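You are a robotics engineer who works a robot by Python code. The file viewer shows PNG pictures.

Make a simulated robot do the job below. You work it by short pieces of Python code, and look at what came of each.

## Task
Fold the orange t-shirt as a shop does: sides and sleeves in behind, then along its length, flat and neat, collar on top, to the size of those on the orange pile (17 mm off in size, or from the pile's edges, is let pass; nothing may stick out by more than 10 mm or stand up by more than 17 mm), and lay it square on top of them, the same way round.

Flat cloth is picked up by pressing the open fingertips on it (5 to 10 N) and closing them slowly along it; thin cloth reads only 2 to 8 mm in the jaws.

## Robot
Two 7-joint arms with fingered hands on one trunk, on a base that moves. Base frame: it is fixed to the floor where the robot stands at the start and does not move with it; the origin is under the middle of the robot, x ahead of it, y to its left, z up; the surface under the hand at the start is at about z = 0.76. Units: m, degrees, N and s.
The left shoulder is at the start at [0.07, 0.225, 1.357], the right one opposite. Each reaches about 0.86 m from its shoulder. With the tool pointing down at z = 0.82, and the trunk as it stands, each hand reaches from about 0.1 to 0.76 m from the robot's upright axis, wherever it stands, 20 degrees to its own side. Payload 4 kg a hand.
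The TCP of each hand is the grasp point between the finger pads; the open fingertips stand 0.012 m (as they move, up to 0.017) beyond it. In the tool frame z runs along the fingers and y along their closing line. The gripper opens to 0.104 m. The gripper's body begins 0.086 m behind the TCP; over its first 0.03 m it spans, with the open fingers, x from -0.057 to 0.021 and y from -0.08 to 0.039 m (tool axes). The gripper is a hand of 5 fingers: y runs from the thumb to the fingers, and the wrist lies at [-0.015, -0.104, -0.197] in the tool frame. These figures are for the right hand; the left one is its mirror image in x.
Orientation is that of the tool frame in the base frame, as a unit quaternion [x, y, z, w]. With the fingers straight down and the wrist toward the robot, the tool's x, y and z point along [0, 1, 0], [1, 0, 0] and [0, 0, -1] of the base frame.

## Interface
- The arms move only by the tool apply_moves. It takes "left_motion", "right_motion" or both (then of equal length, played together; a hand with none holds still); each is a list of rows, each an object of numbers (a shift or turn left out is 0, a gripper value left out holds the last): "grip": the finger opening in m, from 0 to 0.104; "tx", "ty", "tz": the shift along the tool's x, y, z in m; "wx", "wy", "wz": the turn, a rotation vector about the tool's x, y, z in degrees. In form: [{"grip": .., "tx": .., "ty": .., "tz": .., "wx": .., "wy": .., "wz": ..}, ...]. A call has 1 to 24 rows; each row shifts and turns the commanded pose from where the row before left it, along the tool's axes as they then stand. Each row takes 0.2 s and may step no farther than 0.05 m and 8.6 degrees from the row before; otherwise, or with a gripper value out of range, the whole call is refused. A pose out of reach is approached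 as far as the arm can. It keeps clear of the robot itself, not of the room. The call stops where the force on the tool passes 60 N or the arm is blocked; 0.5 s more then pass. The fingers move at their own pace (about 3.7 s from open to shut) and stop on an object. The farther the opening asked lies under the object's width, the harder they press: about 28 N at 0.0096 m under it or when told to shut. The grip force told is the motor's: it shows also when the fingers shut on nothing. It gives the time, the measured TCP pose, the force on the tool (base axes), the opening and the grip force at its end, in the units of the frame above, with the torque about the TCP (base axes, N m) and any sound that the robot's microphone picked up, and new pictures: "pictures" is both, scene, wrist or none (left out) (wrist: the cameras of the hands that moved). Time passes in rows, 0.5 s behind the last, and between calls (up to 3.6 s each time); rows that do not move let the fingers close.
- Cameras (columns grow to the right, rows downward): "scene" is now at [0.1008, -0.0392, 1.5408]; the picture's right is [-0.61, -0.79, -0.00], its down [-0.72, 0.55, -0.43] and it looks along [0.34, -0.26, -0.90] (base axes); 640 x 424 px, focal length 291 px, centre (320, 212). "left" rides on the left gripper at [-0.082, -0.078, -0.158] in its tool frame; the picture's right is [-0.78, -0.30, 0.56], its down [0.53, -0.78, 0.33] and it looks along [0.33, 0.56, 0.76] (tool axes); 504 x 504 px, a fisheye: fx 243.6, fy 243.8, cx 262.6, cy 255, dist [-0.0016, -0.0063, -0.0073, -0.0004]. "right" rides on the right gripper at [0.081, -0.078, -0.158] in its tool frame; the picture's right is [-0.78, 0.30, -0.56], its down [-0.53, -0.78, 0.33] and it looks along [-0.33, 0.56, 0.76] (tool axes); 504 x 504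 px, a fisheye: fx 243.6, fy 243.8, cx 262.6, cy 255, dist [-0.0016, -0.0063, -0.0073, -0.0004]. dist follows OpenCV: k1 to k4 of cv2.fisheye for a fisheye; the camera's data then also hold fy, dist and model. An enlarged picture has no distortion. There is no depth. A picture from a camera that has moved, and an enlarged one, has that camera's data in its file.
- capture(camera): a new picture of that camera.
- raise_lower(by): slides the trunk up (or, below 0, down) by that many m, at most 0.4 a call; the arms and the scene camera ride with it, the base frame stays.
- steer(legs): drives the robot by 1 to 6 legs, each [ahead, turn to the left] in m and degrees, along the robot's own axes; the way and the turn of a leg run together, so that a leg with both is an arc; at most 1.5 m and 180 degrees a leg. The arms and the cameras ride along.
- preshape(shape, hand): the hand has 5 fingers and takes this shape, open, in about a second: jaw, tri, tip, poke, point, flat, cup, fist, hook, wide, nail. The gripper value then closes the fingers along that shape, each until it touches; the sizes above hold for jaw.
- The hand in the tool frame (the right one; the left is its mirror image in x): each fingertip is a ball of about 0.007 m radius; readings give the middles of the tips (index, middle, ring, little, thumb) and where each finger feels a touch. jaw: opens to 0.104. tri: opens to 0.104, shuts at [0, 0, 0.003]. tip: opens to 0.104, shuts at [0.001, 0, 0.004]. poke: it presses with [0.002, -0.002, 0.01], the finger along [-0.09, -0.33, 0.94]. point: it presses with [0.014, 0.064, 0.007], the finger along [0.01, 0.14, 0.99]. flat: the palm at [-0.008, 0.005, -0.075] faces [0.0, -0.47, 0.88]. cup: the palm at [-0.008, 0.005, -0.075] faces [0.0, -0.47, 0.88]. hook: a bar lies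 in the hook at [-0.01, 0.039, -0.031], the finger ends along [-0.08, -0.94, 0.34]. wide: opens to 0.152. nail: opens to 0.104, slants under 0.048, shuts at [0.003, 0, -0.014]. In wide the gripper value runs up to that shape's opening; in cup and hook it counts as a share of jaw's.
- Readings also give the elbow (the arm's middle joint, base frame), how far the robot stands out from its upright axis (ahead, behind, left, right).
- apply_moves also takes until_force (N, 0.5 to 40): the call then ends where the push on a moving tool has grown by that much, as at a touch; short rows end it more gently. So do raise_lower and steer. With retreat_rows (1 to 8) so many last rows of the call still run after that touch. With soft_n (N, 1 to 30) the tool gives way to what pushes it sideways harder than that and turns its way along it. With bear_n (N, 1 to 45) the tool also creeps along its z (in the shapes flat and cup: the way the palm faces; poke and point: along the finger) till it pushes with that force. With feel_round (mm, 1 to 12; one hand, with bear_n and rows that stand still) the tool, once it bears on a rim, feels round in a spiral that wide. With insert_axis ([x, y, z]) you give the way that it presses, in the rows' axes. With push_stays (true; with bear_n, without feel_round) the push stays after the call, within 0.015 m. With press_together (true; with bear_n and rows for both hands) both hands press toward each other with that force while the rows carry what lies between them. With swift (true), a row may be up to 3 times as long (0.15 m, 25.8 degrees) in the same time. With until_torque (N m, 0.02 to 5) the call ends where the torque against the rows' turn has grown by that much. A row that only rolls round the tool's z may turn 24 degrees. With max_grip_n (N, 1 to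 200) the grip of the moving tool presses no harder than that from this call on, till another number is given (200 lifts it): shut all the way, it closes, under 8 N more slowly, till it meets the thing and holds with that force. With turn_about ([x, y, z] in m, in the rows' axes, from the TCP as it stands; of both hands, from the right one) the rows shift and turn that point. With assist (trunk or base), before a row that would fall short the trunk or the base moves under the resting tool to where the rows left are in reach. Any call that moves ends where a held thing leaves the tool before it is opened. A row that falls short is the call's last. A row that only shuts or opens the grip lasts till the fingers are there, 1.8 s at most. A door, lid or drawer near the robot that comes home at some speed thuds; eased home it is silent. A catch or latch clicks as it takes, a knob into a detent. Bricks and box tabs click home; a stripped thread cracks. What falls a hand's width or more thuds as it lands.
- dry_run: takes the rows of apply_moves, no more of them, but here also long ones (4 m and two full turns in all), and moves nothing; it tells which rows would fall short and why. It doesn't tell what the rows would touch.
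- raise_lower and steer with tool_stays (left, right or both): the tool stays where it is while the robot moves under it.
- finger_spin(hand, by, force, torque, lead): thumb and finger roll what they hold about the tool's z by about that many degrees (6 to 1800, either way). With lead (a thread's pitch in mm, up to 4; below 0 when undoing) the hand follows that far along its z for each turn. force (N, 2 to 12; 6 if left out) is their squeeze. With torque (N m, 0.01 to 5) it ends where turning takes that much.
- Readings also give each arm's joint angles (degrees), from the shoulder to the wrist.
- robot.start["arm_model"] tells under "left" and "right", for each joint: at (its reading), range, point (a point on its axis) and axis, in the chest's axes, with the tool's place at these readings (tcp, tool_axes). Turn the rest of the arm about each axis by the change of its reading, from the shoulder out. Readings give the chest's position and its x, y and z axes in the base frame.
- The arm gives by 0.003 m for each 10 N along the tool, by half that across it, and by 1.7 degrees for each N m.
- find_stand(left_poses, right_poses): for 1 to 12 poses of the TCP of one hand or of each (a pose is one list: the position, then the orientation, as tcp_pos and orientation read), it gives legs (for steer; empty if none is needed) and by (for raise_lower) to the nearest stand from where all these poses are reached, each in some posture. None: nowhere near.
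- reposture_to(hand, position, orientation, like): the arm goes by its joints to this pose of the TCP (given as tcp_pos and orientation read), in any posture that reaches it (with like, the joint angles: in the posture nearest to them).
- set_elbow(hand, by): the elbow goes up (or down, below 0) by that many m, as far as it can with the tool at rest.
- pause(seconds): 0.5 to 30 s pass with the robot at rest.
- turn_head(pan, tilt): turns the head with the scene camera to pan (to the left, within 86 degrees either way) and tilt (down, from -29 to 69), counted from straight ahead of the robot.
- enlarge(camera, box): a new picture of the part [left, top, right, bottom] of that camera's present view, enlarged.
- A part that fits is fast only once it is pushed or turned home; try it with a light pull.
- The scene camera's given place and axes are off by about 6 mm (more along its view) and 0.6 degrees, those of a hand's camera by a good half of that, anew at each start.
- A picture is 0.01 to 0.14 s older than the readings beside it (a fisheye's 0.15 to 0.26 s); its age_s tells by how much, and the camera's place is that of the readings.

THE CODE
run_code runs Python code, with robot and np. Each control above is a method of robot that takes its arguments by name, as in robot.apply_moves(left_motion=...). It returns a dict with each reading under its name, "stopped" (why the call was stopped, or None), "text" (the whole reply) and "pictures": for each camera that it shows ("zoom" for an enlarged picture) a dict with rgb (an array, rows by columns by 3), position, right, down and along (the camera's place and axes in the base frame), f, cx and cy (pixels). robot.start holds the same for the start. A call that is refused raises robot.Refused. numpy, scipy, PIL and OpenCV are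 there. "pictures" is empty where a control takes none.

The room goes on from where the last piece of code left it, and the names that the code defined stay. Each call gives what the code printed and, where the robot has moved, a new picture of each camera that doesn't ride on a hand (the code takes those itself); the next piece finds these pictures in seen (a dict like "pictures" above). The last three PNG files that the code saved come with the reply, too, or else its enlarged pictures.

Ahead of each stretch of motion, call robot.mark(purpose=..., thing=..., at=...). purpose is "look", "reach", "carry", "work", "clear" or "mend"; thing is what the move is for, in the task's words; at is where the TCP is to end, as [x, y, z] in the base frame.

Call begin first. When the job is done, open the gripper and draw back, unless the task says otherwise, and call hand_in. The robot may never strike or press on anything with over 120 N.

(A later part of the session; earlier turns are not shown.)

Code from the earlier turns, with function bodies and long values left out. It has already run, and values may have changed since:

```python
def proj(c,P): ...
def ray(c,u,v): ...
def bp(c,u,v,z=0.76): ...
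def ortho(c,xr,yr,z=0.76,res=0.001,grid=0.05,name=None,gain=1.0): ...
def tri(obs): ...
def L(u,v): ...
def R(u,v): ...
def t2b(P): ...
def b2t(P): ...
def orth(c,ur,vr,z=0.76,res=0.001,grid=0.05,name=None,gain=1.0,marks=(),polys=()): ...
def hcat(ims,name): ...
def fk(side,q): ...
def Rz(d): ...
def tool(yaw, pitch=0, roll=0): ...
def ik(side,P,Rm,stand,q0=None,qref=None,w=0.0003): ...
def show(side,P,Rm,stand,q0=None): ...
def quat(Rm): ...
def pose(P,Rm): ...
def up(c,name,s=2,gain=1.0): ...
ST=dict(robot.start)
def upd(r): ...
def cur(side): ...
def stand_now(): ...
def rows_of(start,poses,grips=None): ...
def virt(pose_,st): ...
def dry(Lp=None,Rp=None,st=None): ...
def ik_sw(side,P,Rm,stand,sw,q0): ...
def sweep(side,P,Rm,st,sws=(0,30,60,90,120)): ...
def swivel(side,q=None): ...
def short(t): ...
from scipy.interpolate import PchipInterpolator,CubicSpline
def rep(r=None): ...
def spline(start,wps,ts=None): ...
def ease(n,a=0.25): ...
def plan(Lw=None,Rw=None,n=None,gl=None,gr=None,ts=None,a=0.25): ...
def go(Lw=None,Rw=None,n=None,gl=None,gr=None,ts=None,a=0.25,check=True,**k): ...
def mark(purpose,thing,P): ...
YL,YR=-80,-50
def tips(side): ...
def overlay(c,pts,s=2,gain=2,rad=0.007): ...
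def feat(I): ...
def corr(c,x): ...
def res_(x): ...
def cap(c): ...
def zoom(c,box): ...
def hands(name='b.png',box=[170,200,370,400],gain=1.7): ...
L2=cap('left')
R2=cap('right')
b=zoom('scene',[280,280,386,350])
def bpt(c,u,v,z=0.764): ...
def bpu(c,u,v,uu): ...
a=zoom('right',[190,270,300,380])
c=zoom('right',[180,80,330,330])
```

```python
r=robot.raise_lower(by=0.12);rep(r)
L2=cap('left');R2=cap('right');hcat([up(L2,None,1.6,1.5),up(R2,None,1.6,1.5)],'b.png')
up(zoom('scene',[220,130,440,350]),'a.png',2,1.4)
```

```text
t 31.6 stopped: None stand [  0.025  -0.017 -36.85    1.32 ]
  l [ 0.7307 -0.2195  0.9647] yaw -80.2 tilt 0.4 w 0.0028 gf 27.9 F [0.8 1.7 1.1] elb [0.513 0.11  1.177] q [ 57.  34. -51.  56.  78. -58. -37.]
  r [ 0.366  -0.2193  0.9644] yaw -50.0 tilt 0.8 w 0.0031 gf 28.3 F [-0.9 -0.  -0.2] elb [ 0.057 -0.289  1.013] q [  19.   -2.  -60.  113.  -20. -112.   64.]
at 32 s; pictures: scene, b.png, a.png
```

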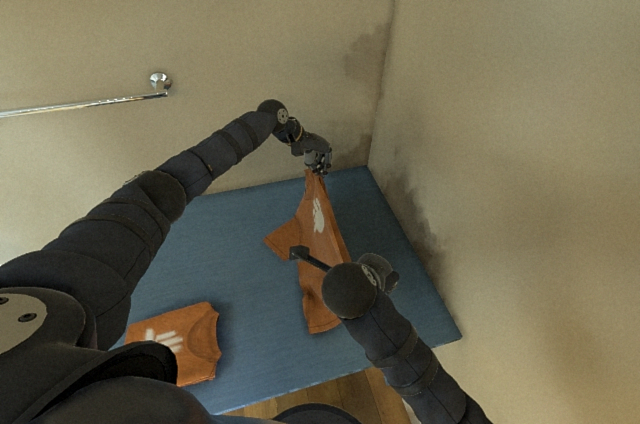

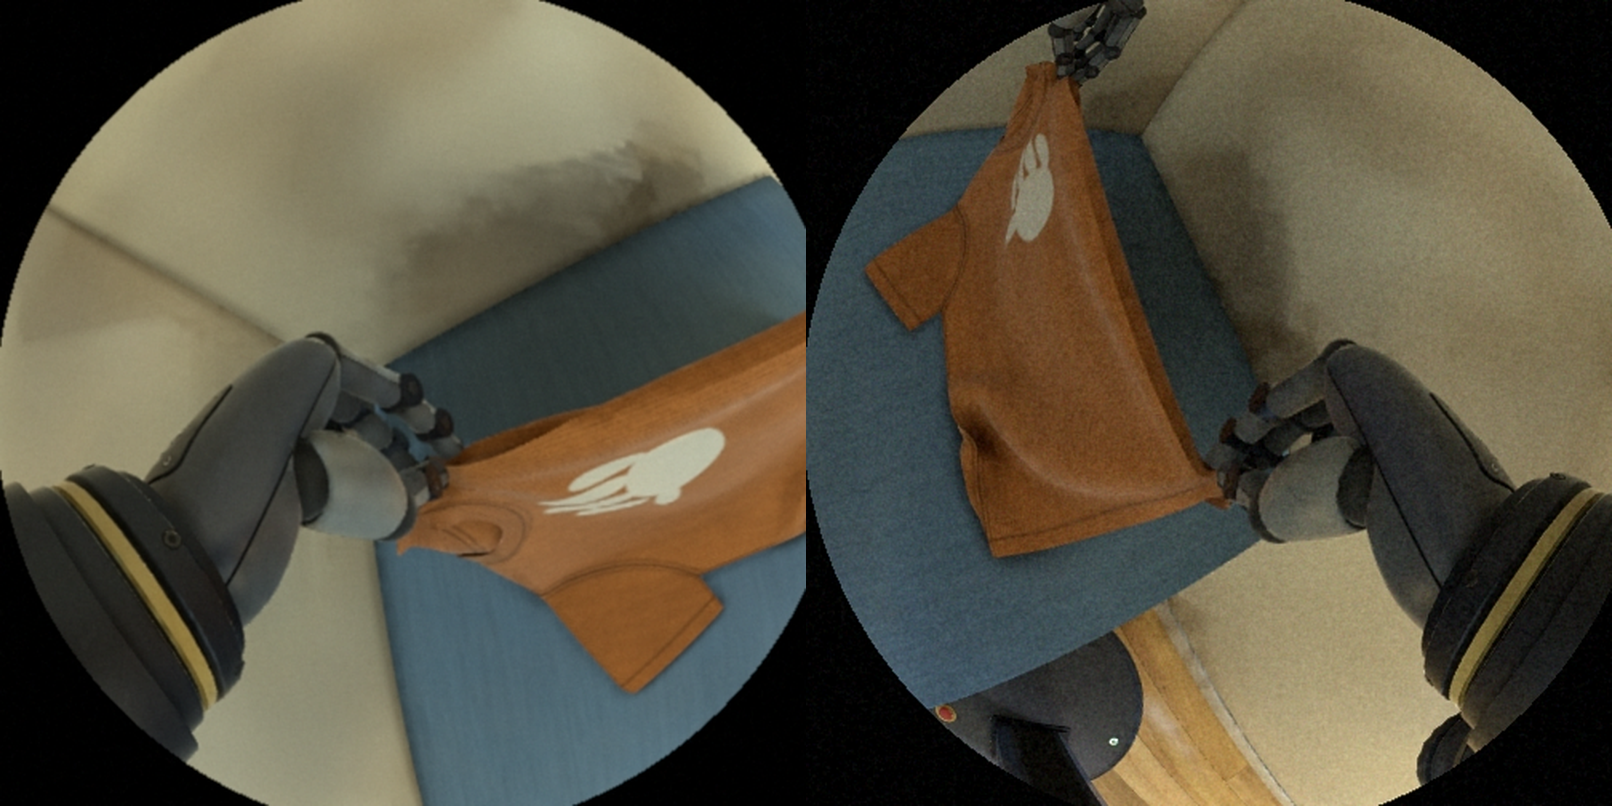

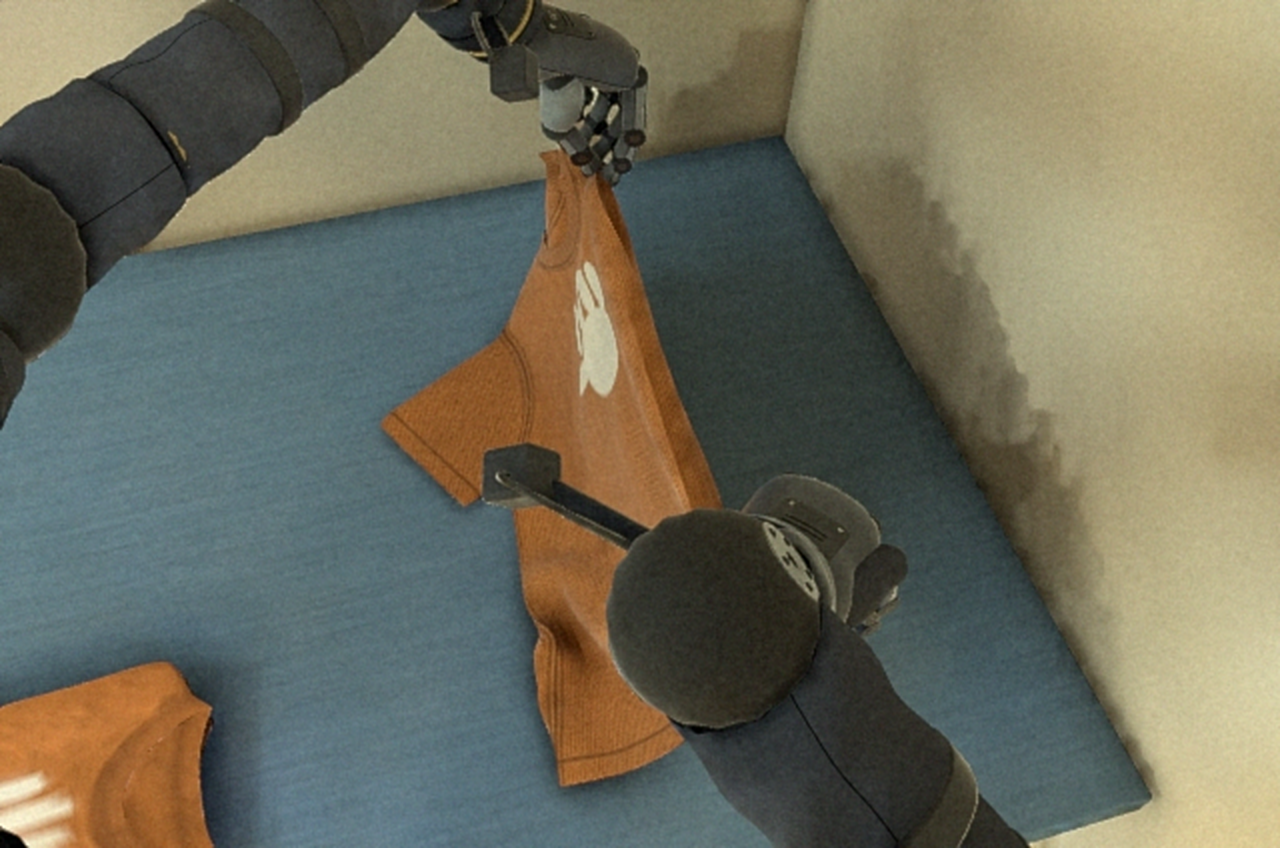

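```python
a=zoom('right',[70,210,290,380]);b=zoom('scene',[270,270,376,345])
up(a,'a.png',2,1.6);up(b,'b.png',2,1.6)
```

```text
at 32 s; pictures: a.png, b.png
```

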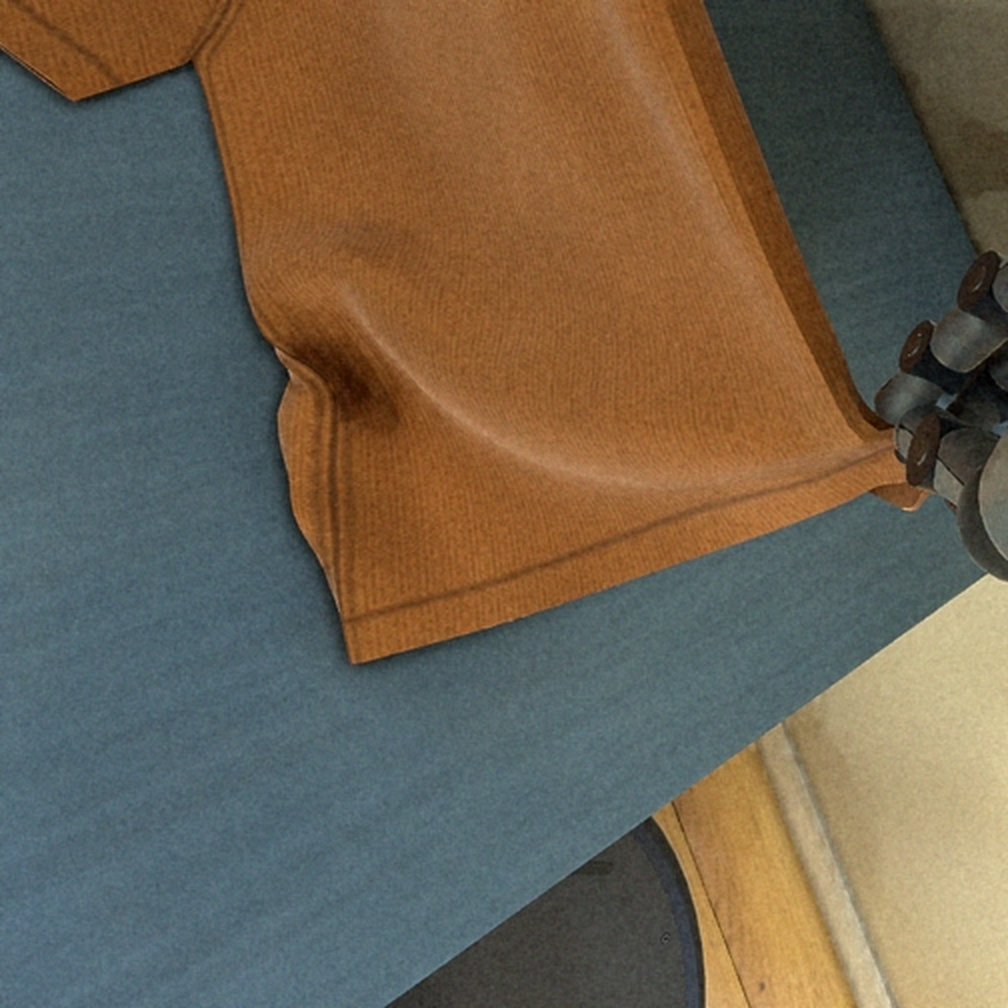

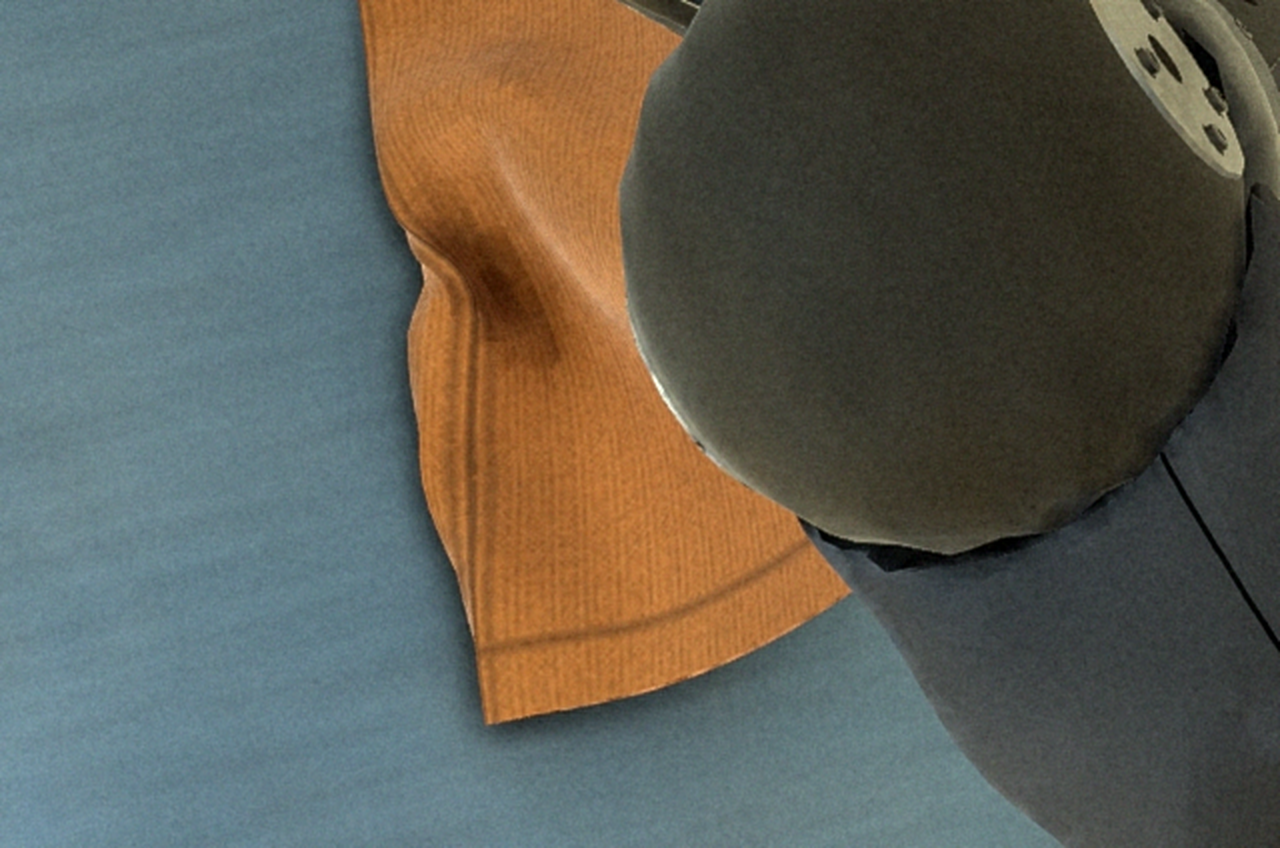

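```python
LEN=0.366
def line(mid,ang,z):
    # ang: ccw turn from the start (left hand far) ; 90 = left hand on the left
    d=np.array([np.cos(np.radians(ang)),np.sin(np.radians(ang))])*LEN/2
    return [mid[0]+d[0],mid[1]+d[1],z],[mid[0]-d[0],mid[1]-d[1],z]
def pair(mid,ang,z,pitch):
    l,r_=line(mid,ang,z)
    return (l,tool(-80+ang*0.95,pitch)),(r_,tool(-50+ang*65/90,pitch))
A=[pair((0.548,-0.215),3,1.05,10),pair((0.552,-0.20),15,1.12,20),pair((0.556,-0.18),35,1.135,25),pair((0.56,-0.16),55,1.135,25)]
print(short(dry([x[0] for x in A],[x[1] for x in A])))
B=[A[-1],pair((0.64,-0.152),75,1.135,25),pair((0.72,-0.149),90,1.125,25),pair((0.62,-0.149),90,1.06,25),pair((0.45,-0.149),90,0.92,20),pair((0.36,-0.149),90,0.81,15),pair((0.335,-0.149),90,0.782,15)]
for st in[(-0.04,0.04,0,1.32),(-0.02,0.02,0,1.32),(0.025,-0.017,0,1.32),(-0.03,0.02,-10,1.32)]:
    print(st,short(dry([x[0] for x in B],[x[1] for x in B],st)))
    for k in(0,2,4,6):sweep('right',*B[k][1],st,(30,))
```

```text
["right hand would fall short: row 1 (row 1: the arm would meet the robot's body; short by 0.009 m and 1.0 degrees; another posture of the arm reaches the last pose; with assist the robot looks for a place from which the rows are in reach)"]
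(-0.04, 0.04, 0, 1.32) ['every row is in reach']
   r 30 [  5.  32.  13. 137.  19. -82.  21.] e 0.000 [ 0.07 -0.36  1.04] margin 7
   r 30 [ 51.  32. -12.  64.  54. -54. -23.] e 0.000 [ 0.26 -0.36  1.16] margin 55
   r 30 [-10.  22.  21. 106.  54. -53. -35.] e 0.000 [-0.   -0.31  1.02] margin 38
   r 30 [-21.   7.  29.  97.  63. -49. -64.] e 0.000 [-0.07 -0.24  1.01] margin 30
(-0.02, 0.02, 0, 1.32) ['right hand would fall short: row 1 (row 1: joint 4 at its end (1 is at the shoulder); short by 0.116 m and 8.0 degrees; another posture of the arm reaches the last pose; with assist the robot looks for a place from which the rows are in reach)']
   r 30 [  3.  31.  11. 142.  17. -85.  23.] e 0.000 [ 0.09 -0.38  1.04] margin 2
   r 30 [ 46.  32. -11.  73.  50. -56. -17.] e 0.000 [ 0.27 -0.38  1.14] margin 55
   r 30 [-14.  20.  21. 111.  51. -53. -33.] e 0.000 [-0.   -0.32  1.02] margin 33
   r 30 [-25.   4.  29. 101.  62. -48. -65.] e 0.000 [-0.07 -0.24  1.01] margin 27
(0.025, -0.017, 0, 1.32) ['right hand would fall short: row 1, 2 (row 1: joint 4 at its end (1 is at the shoulder); short by 0.166 m and 12.0 degrees; another posture of the arm reaches the last pose; with assist the robot looks for a place from which the rows are in reach)']
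   r 30 [ -1.  29.   7. 152.  11. -91.  27.] e 0.000 [ 0.11 -0.4   1.03] margin -8
   r 30 [ 37.  32.  -8.  89.  44. -61.  -8.] e 0.000 [ 0.28 -0.41  1.11] margin 54
   r 30 [-22.  15.  20. 121.  47. -51. -31.] e 0.000 [-0.01 -0.33  1.02] margin 23
   r 30 [-31.  -4.  30. 107.  62. -48. -70.] e 0.000 [-0.06 -0.23  1.03] margin 19
(-0.03, 0.02, -10, 1.32) ['every row is in reach']
   r 30 [ 18.  28.  -8. 133.  13. -84.  25.] e 0.000 [ 0.08 -0.38  1.05] margin 11
   r 30 [ 59.  20. -23.  56.  53. -50. -23.] e 0.000 [ 0.25 -0.37  1.17] margin 43
   r 30 [ -1.  24.   2. 104.  48. -50. -27.] e 0.000 [-0.01 -0.35  1.02] margin 40
   r 30 [-18.  14.  11.  97.  57. -42. -55.] e 0.000 [-0.09 -0.28  1.01] margin 37
at 32 s; pictures: scene
```

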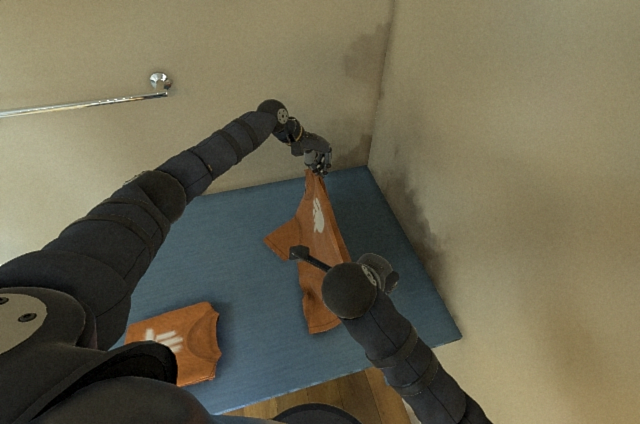

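```python
A=[pair((0.558,-0.213),10,1.05,6),pair((0.575,-0.195),30,1.115,14),pair((0.61,-0.168),58,1.135,21),pair((0.68,-0.149),90,1.135,25)]
kw=plan([x[0] for x in A],[x[1] for x in A],n=24,ts=[0,0.2,0.42,0.68,1],a=0.3)
# keep the two grips the same distance apart
def paired(keys,n,a=0.3,ts=None):
    K=np.array(keys,float)
    if ts is None:
        d=np.linalg.norm(np.diff(K[:,:4],axis=0)*[1,1,0.0032,1],axis=1);ts=np.r_[0,np.cumsum(d)]/d.sum()
    f=PchipInterpolator(ts,K);ps=[pair(k[:2],k[2],k[3],k[4]) for k in f(np.minimum(ease(n,a),1))]
    return dict(left_motion=rows_of(cur('left'),[x[0] for x in ps]),right_motion=rows_of(cur('right'),[x[1] for x in ps]))
kw=paired([(0.5483,-0.2194,0,0.9646,0),(0.558,-0.213,10,1.05,6),(0.575,-0.195,30,1.115,14),(0.61,-0.168,58,1.135,21),(0.68,-0.149,90,1.135,25)],24)
t=robot.dry_run(**kw)['text'];print(short(t))
if 'every row' in t:
    mark('work','orange t-shirt',[0.68,-0.332,1.135])
    r=robot.apply_moves(**kw);rep(r)
    L2=cap('left');R2=cap('right');hcat([up(L2,None,1.6,1.5),up(R2,None,1.6,1.5)],'b.png')
    up(zoom('scene',[130,70,430,320]),'a.png',2,1.4)
```

```text
['every row is in reach']
t 35.7 stopped: stopped in row 16 (right hand): the held thing left the tool; the commanded pose is now the measured one stand [  0.026  -0.016 -36.863   1.32 ]
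  l [ 0.7187 -0.0379  1.1321] yaw -33.8 tilt 19.3 w 0.0025 gf 28.2 F [0.6 1.6 0.9] elb [0.455 0.343 1.268] q [ 36.  79. -37. 115.  43. -50.  48.]
  r [ 0.4748 -0.312   1.1333] yaw -15.1 tilt 19.0 w 0.0 gf 25.8 F [-0.7 -0.9  1.6] elb [ 0.108 -0.418  1.095] q [ 44.  11. -48. 116.  12. -88.  37.]
at 37 s; pictures: scene, b.png, a.png
```

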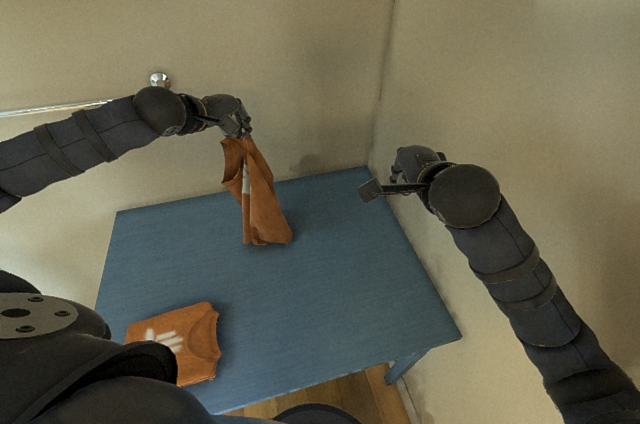

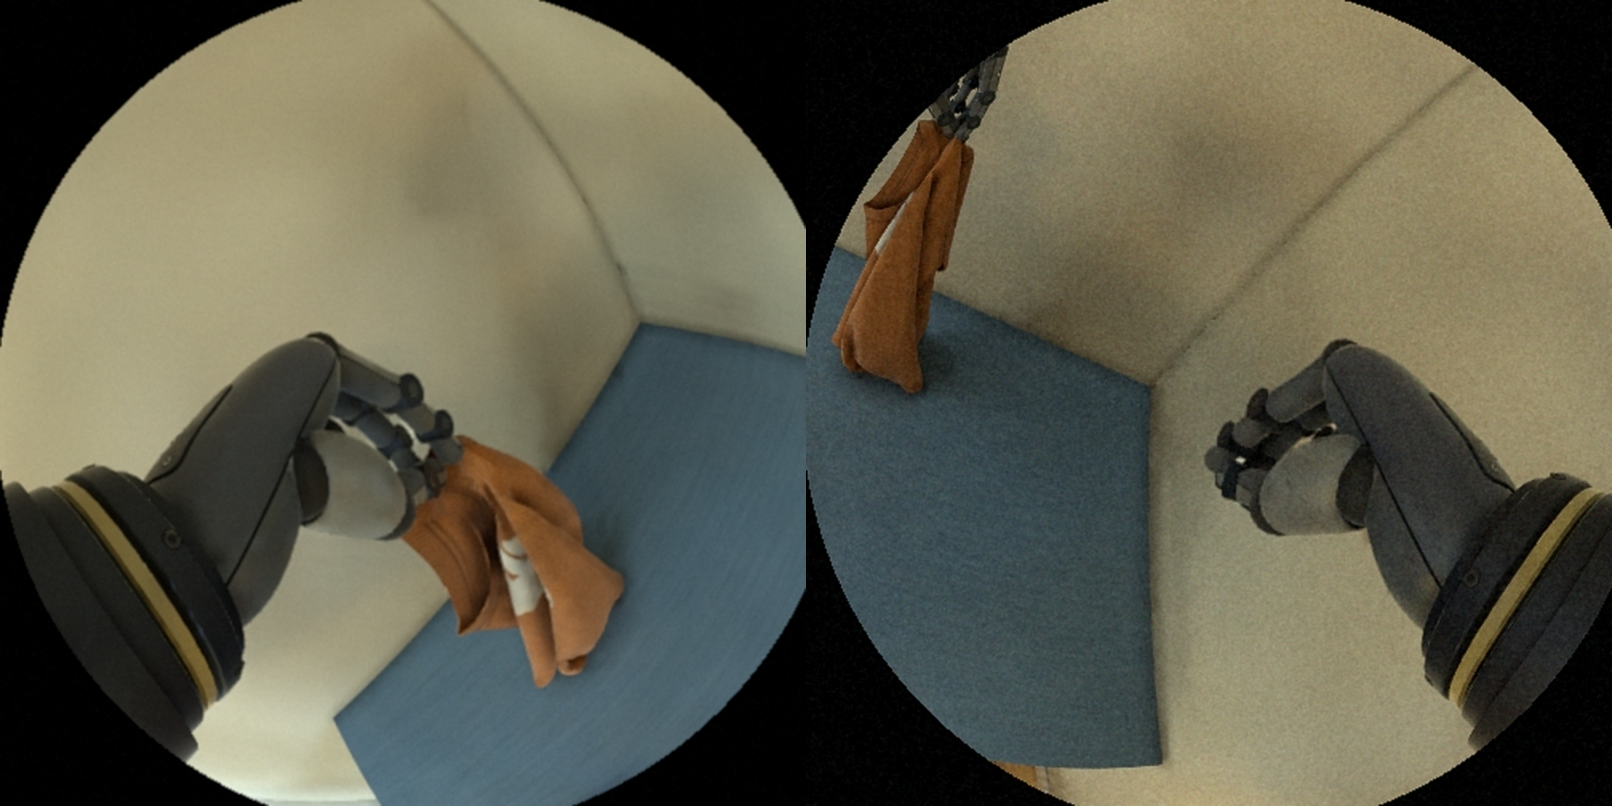

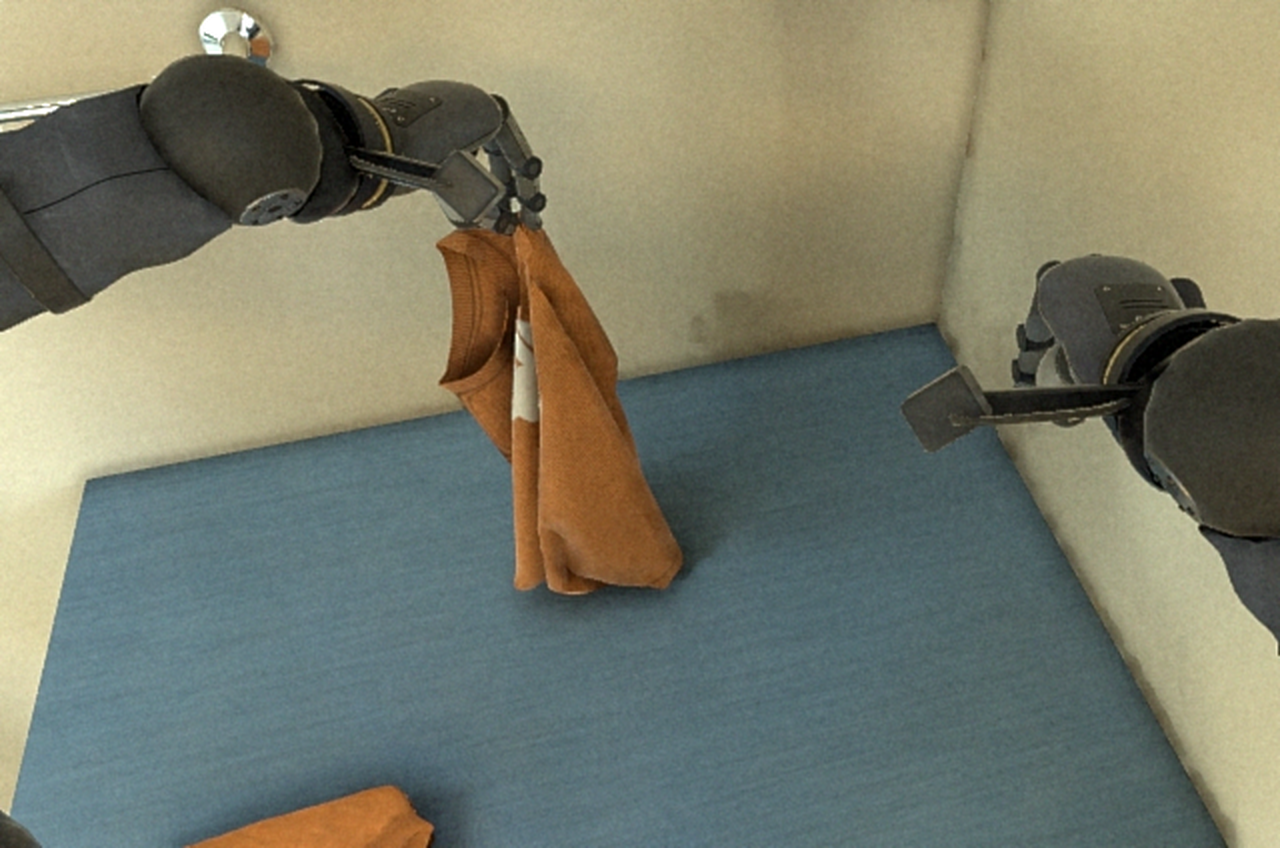

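```python
print(r['text'])
a=zoom('left',[230,230,410,440]);up(a,'a.png',2,1.5)
b=zoom('right',[10,40,130,260]);up(b,'b.png',2,1.7)
c=zoom('scene',[180,110,330,260]);up(c,'c.png',2,1.4)
```

```text
time_s: 35.7
left_tcp_pos: [0.6629, -0.2803, 1.1321]
left_orientation: [0.937, 0.308, 0.055, 0.158]
left_wrist_force: [1.1, 1.3, 0.9]
left_torque: [-0.13, 0.28, -0.05]
left_width: 0.0025
left_finger_force: 28.2
left_shape: jaw
left_fingertips: [[-0.0124, 0.0072, 0.0029], [0.0108, 0.0107, 0.0037], [0.0283, 0.0034, 0.0005], [0.0436, 0.0067, -0.0124], [-0.0001, 0.0014, -0.001]]
left_joint angles: [36.2, 78.7, -36.9, 114.6, 43.4, -49.6, 47.6]
left_elbow: [0.545, 0.168, 1.268]
right_tcp_pos: [0.3402, -0.455, 1.1333]
right_orientation: [0.875, 0.455, 0.075, 0.147]
right_wrist_force: [-1.0, -0.6, 1.6]
right_torque: [0.07, 0.0, 0.24]
right_width: 0.0
right_finger_force: 25.8
right_shape: jaw
right_fingertips: [[0.0065, 0.0085, 0.0055], [-0.011, 0.0052, 0.0047], [-0.0272, 0.0033, -0.0001], [-0.0426, 0.0038, -0.0127], [-0.0012, 0.0018, 0.0006]]
right_joint angles: [44.2, 10.8, -47.8, 116.5, 11.5, -88.4, 37.2]
right_elbow: [-0.041, -0.43, 1.095]
left joints allow a turn about the tool's z of: [200.0, -130.0]
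right joints allow a turn about the tool's z of: [50.0, -220.0]
the right forearm leant on something, up to 27 N
trunk travel left (down, up): [-0.815, 0.125]
robot x, y, heading: [0.0165, -0.0225, -56.9]
stands out: [0.61, 0.27, 0.62, 0.34]
chest position: [0.0189, -0.0238, 1.3202]
chest axes: [[0.5481, -0.8364, -0.0005], [0.8364, 0.5481, -0.0009], [0.0011, 0.0001, 1.0]]
head pan, tilt: [21.9, 50.0]
stopped in row 16 (right hand): the held thing left the tool; the commanded pose is now the measured one
at 38 s; pictures: a.png, b.png, c.png
```

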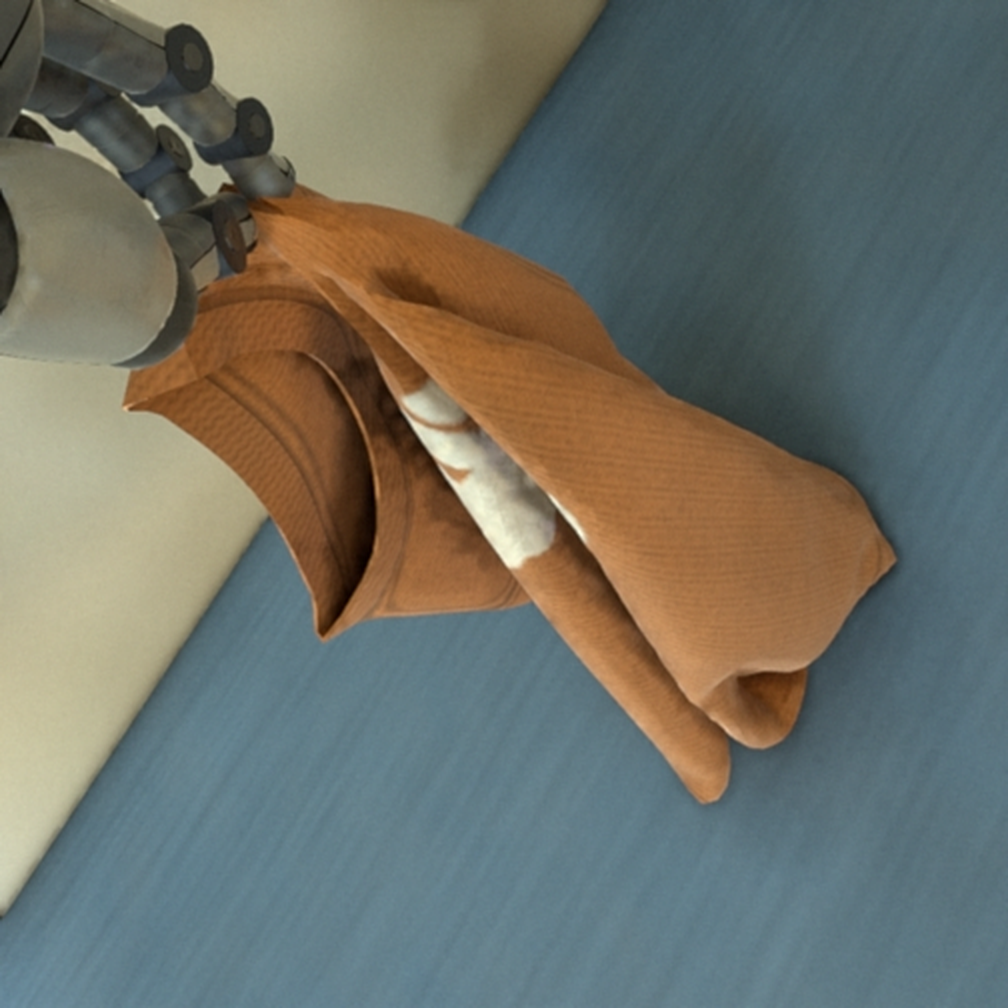

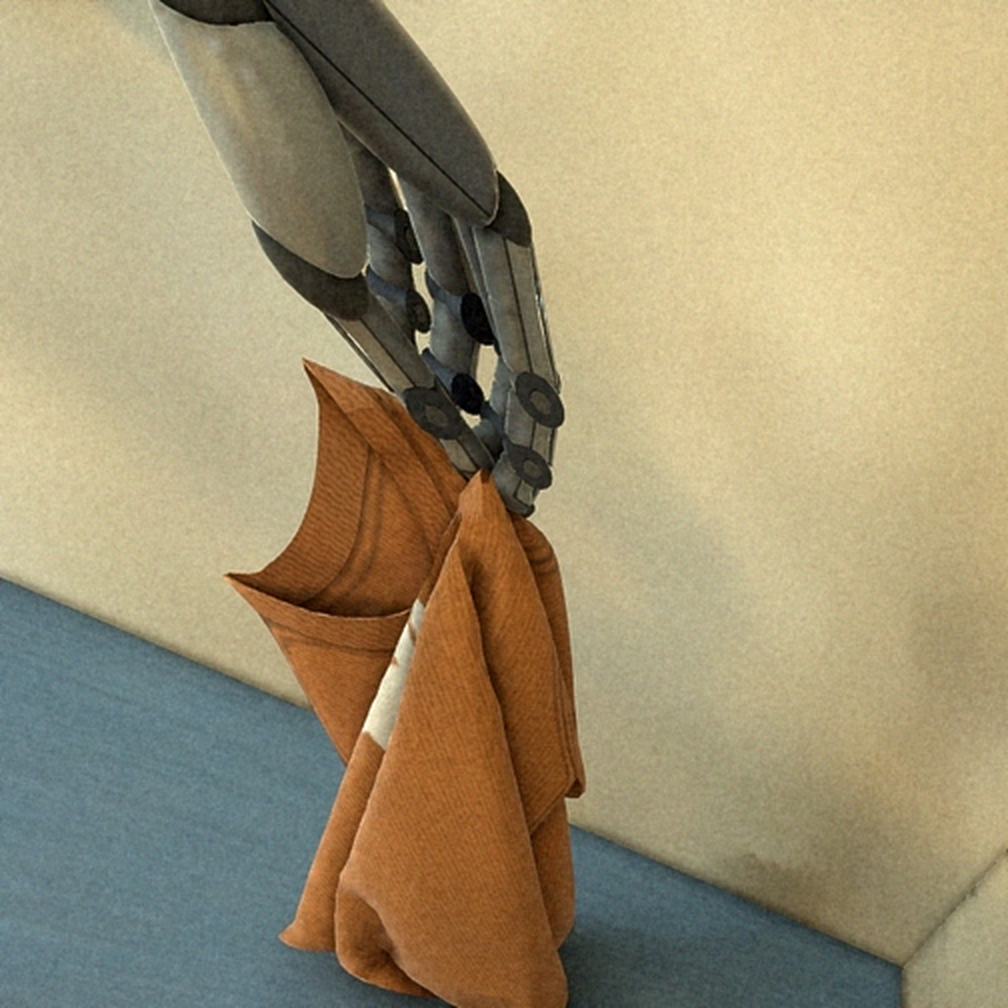

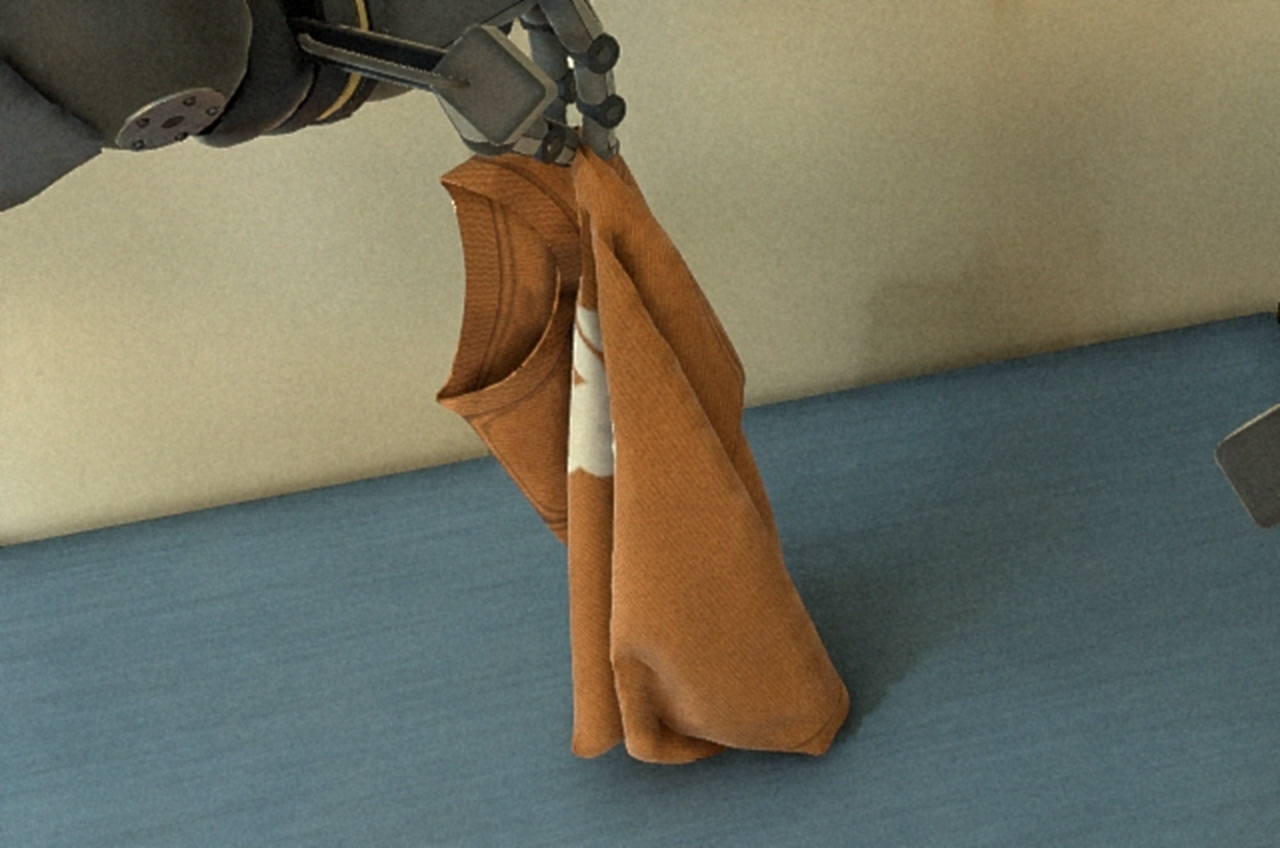

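```python
_rep=rep
KNOWN=('time_s','left_','right_','trunk travel','robot x','stands out','chest ','head pan','at ','left joints allow','right joints allow')
def rep(r=None):
    _rep(r)
    if r is not None:
        for l in r['text'].split('\n'):
            if l and not l.startswith(KNOWN):print('  !!',l)
mark('mend','orange t-shirt',[0.42,-0.16,1.02])
r=go(None,[([0.52,-0.24,1.02],tool(-10,10))],gr=0.06,n=6)
r=robot.steer(legs=[[-0.13,0]]);rep(r)
L2=cap('left');R2=cap('right');hcat([up(L2,None,1.6,1.5),up(R2,None,1.6,1.5)],'b.png')
up(zoom('scene',[150,100,370,300]),'a.png',2,1.4)
```

```text
t 39.9 stopped: None stand [  0.025  -0.016 -36.85    1.32 ]
  l [ 0.7179 -0.0381  1.1325] yaw -33.7 tilt 19.2 w 0.0025 gf 28.5 F [0.9 1.1 1.4] elb [0.455 0.344 1.268] q [ 36.  79. -37. 115.  44. -50.  48.]
  r [ 0.5199 -0.2401  1.0201] yaw -9.8 tilt 10.2 w 0.0594 gf 0.1 F [-2.1 -0.6 -0.4] elb [ 0.131 -0.378  1.085] q [ 43.   3. -59.  97.  10. -77.  40.]
  !! the right forearm leant on something, up to 39 N
  !! hardest press of base, trunk or arm so far: 37 N
t 41.8 stopped: None stand [ -0.079   0.062 -36.783   1.32 ]
  l [0.6136 0.0413 1.1323] yaw -33.7 tilt 19.2 w 0.0025 gf 27.5 F [0.1 1.7 0.4] elb [0.35  0.423 1.268] q [ 36.  79. -37. 115.  44. -50.  48.]
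  r [ 0.4154 -0.1611  1.0196] yaw -9.8 tilt 10.2 w 0.0594 gf 0.1 F [-0.8 -0.3 -0.1] elb [ 0.026 -0.299  1.085] q [ 43.   3. -59.  97.  10. -77.  40.]
  !! hardest press of base, trunk or arm so far: 37 N
at 43 s; hardest press of base, trunk or arm so far: 37 N; pictures: scene, b.png, a.png
```

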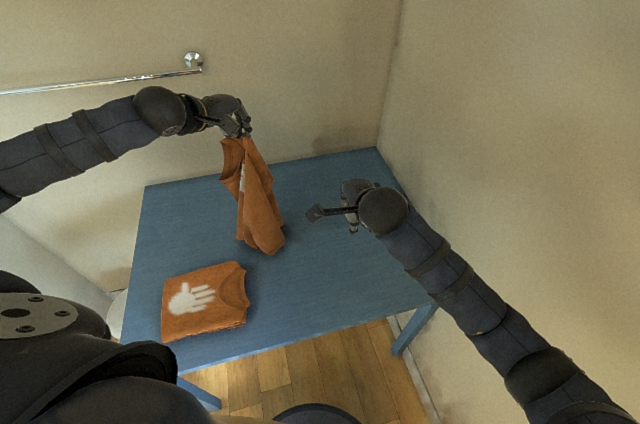

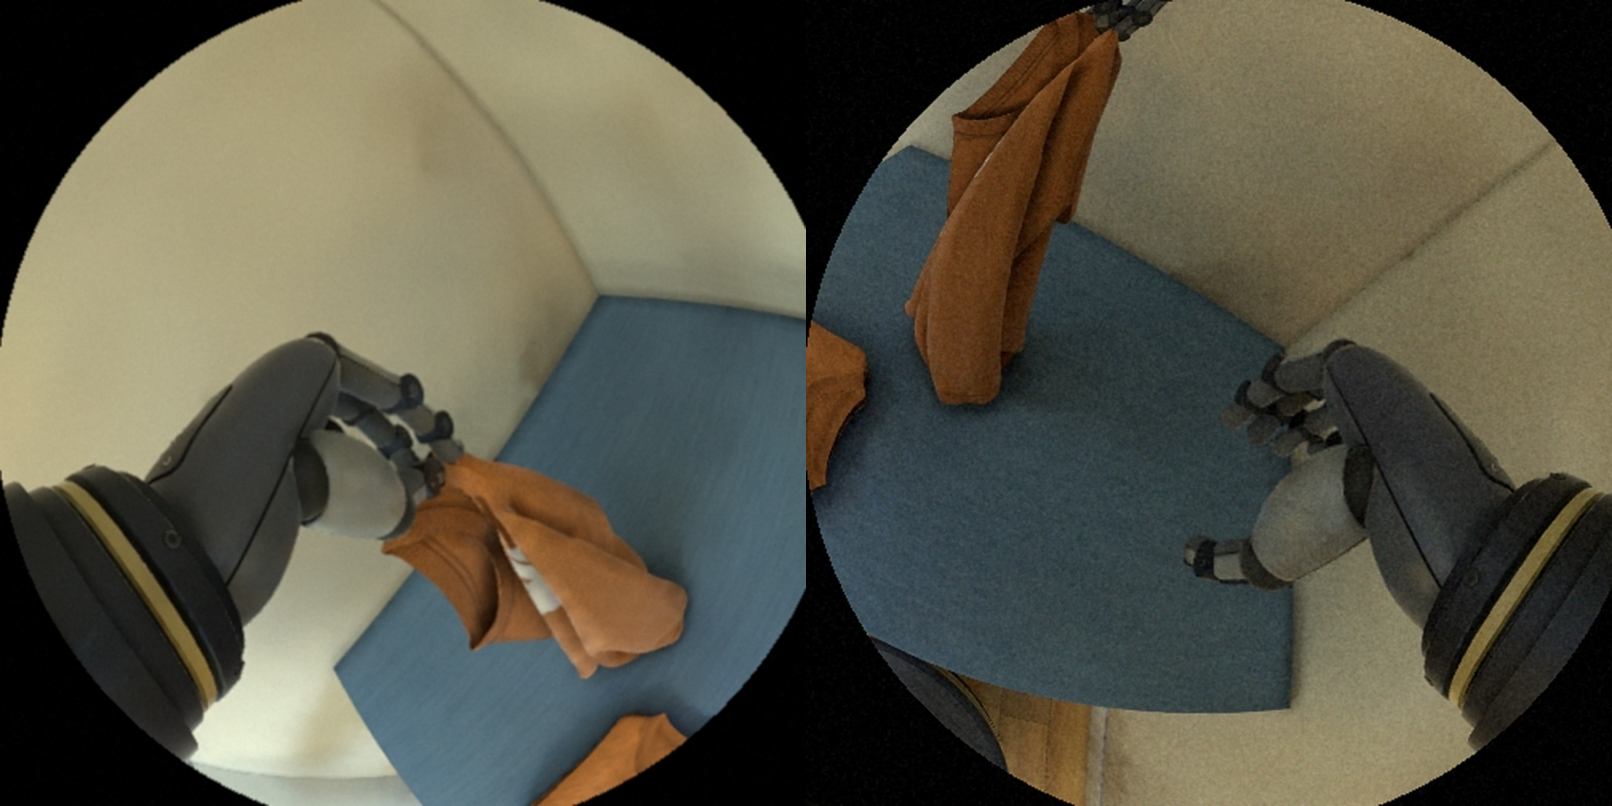

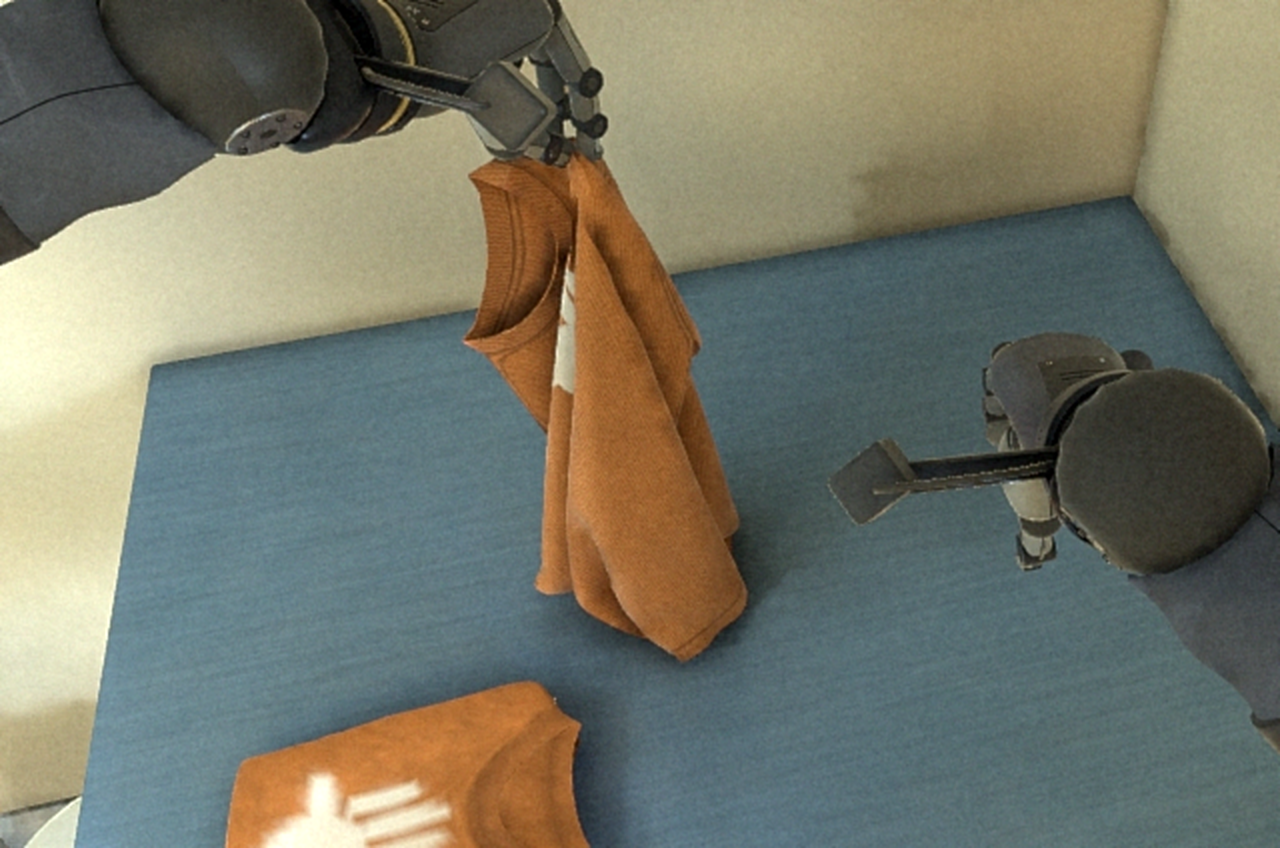

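```python
b=zoom('right',[40,110,190,270]);up(b,'b.png',2,1.7)
c=zoom('scene',[215,190,321,262]);up(c,'c.png',2,1.4)
a=zoom('left',[320,310,450,440]);up(a,'a.png',2,1.3)
```

```text
at 44 s; hardest press of base, trunk or arm so far: 37 N; pictures: b.png, c.png, a.png
```

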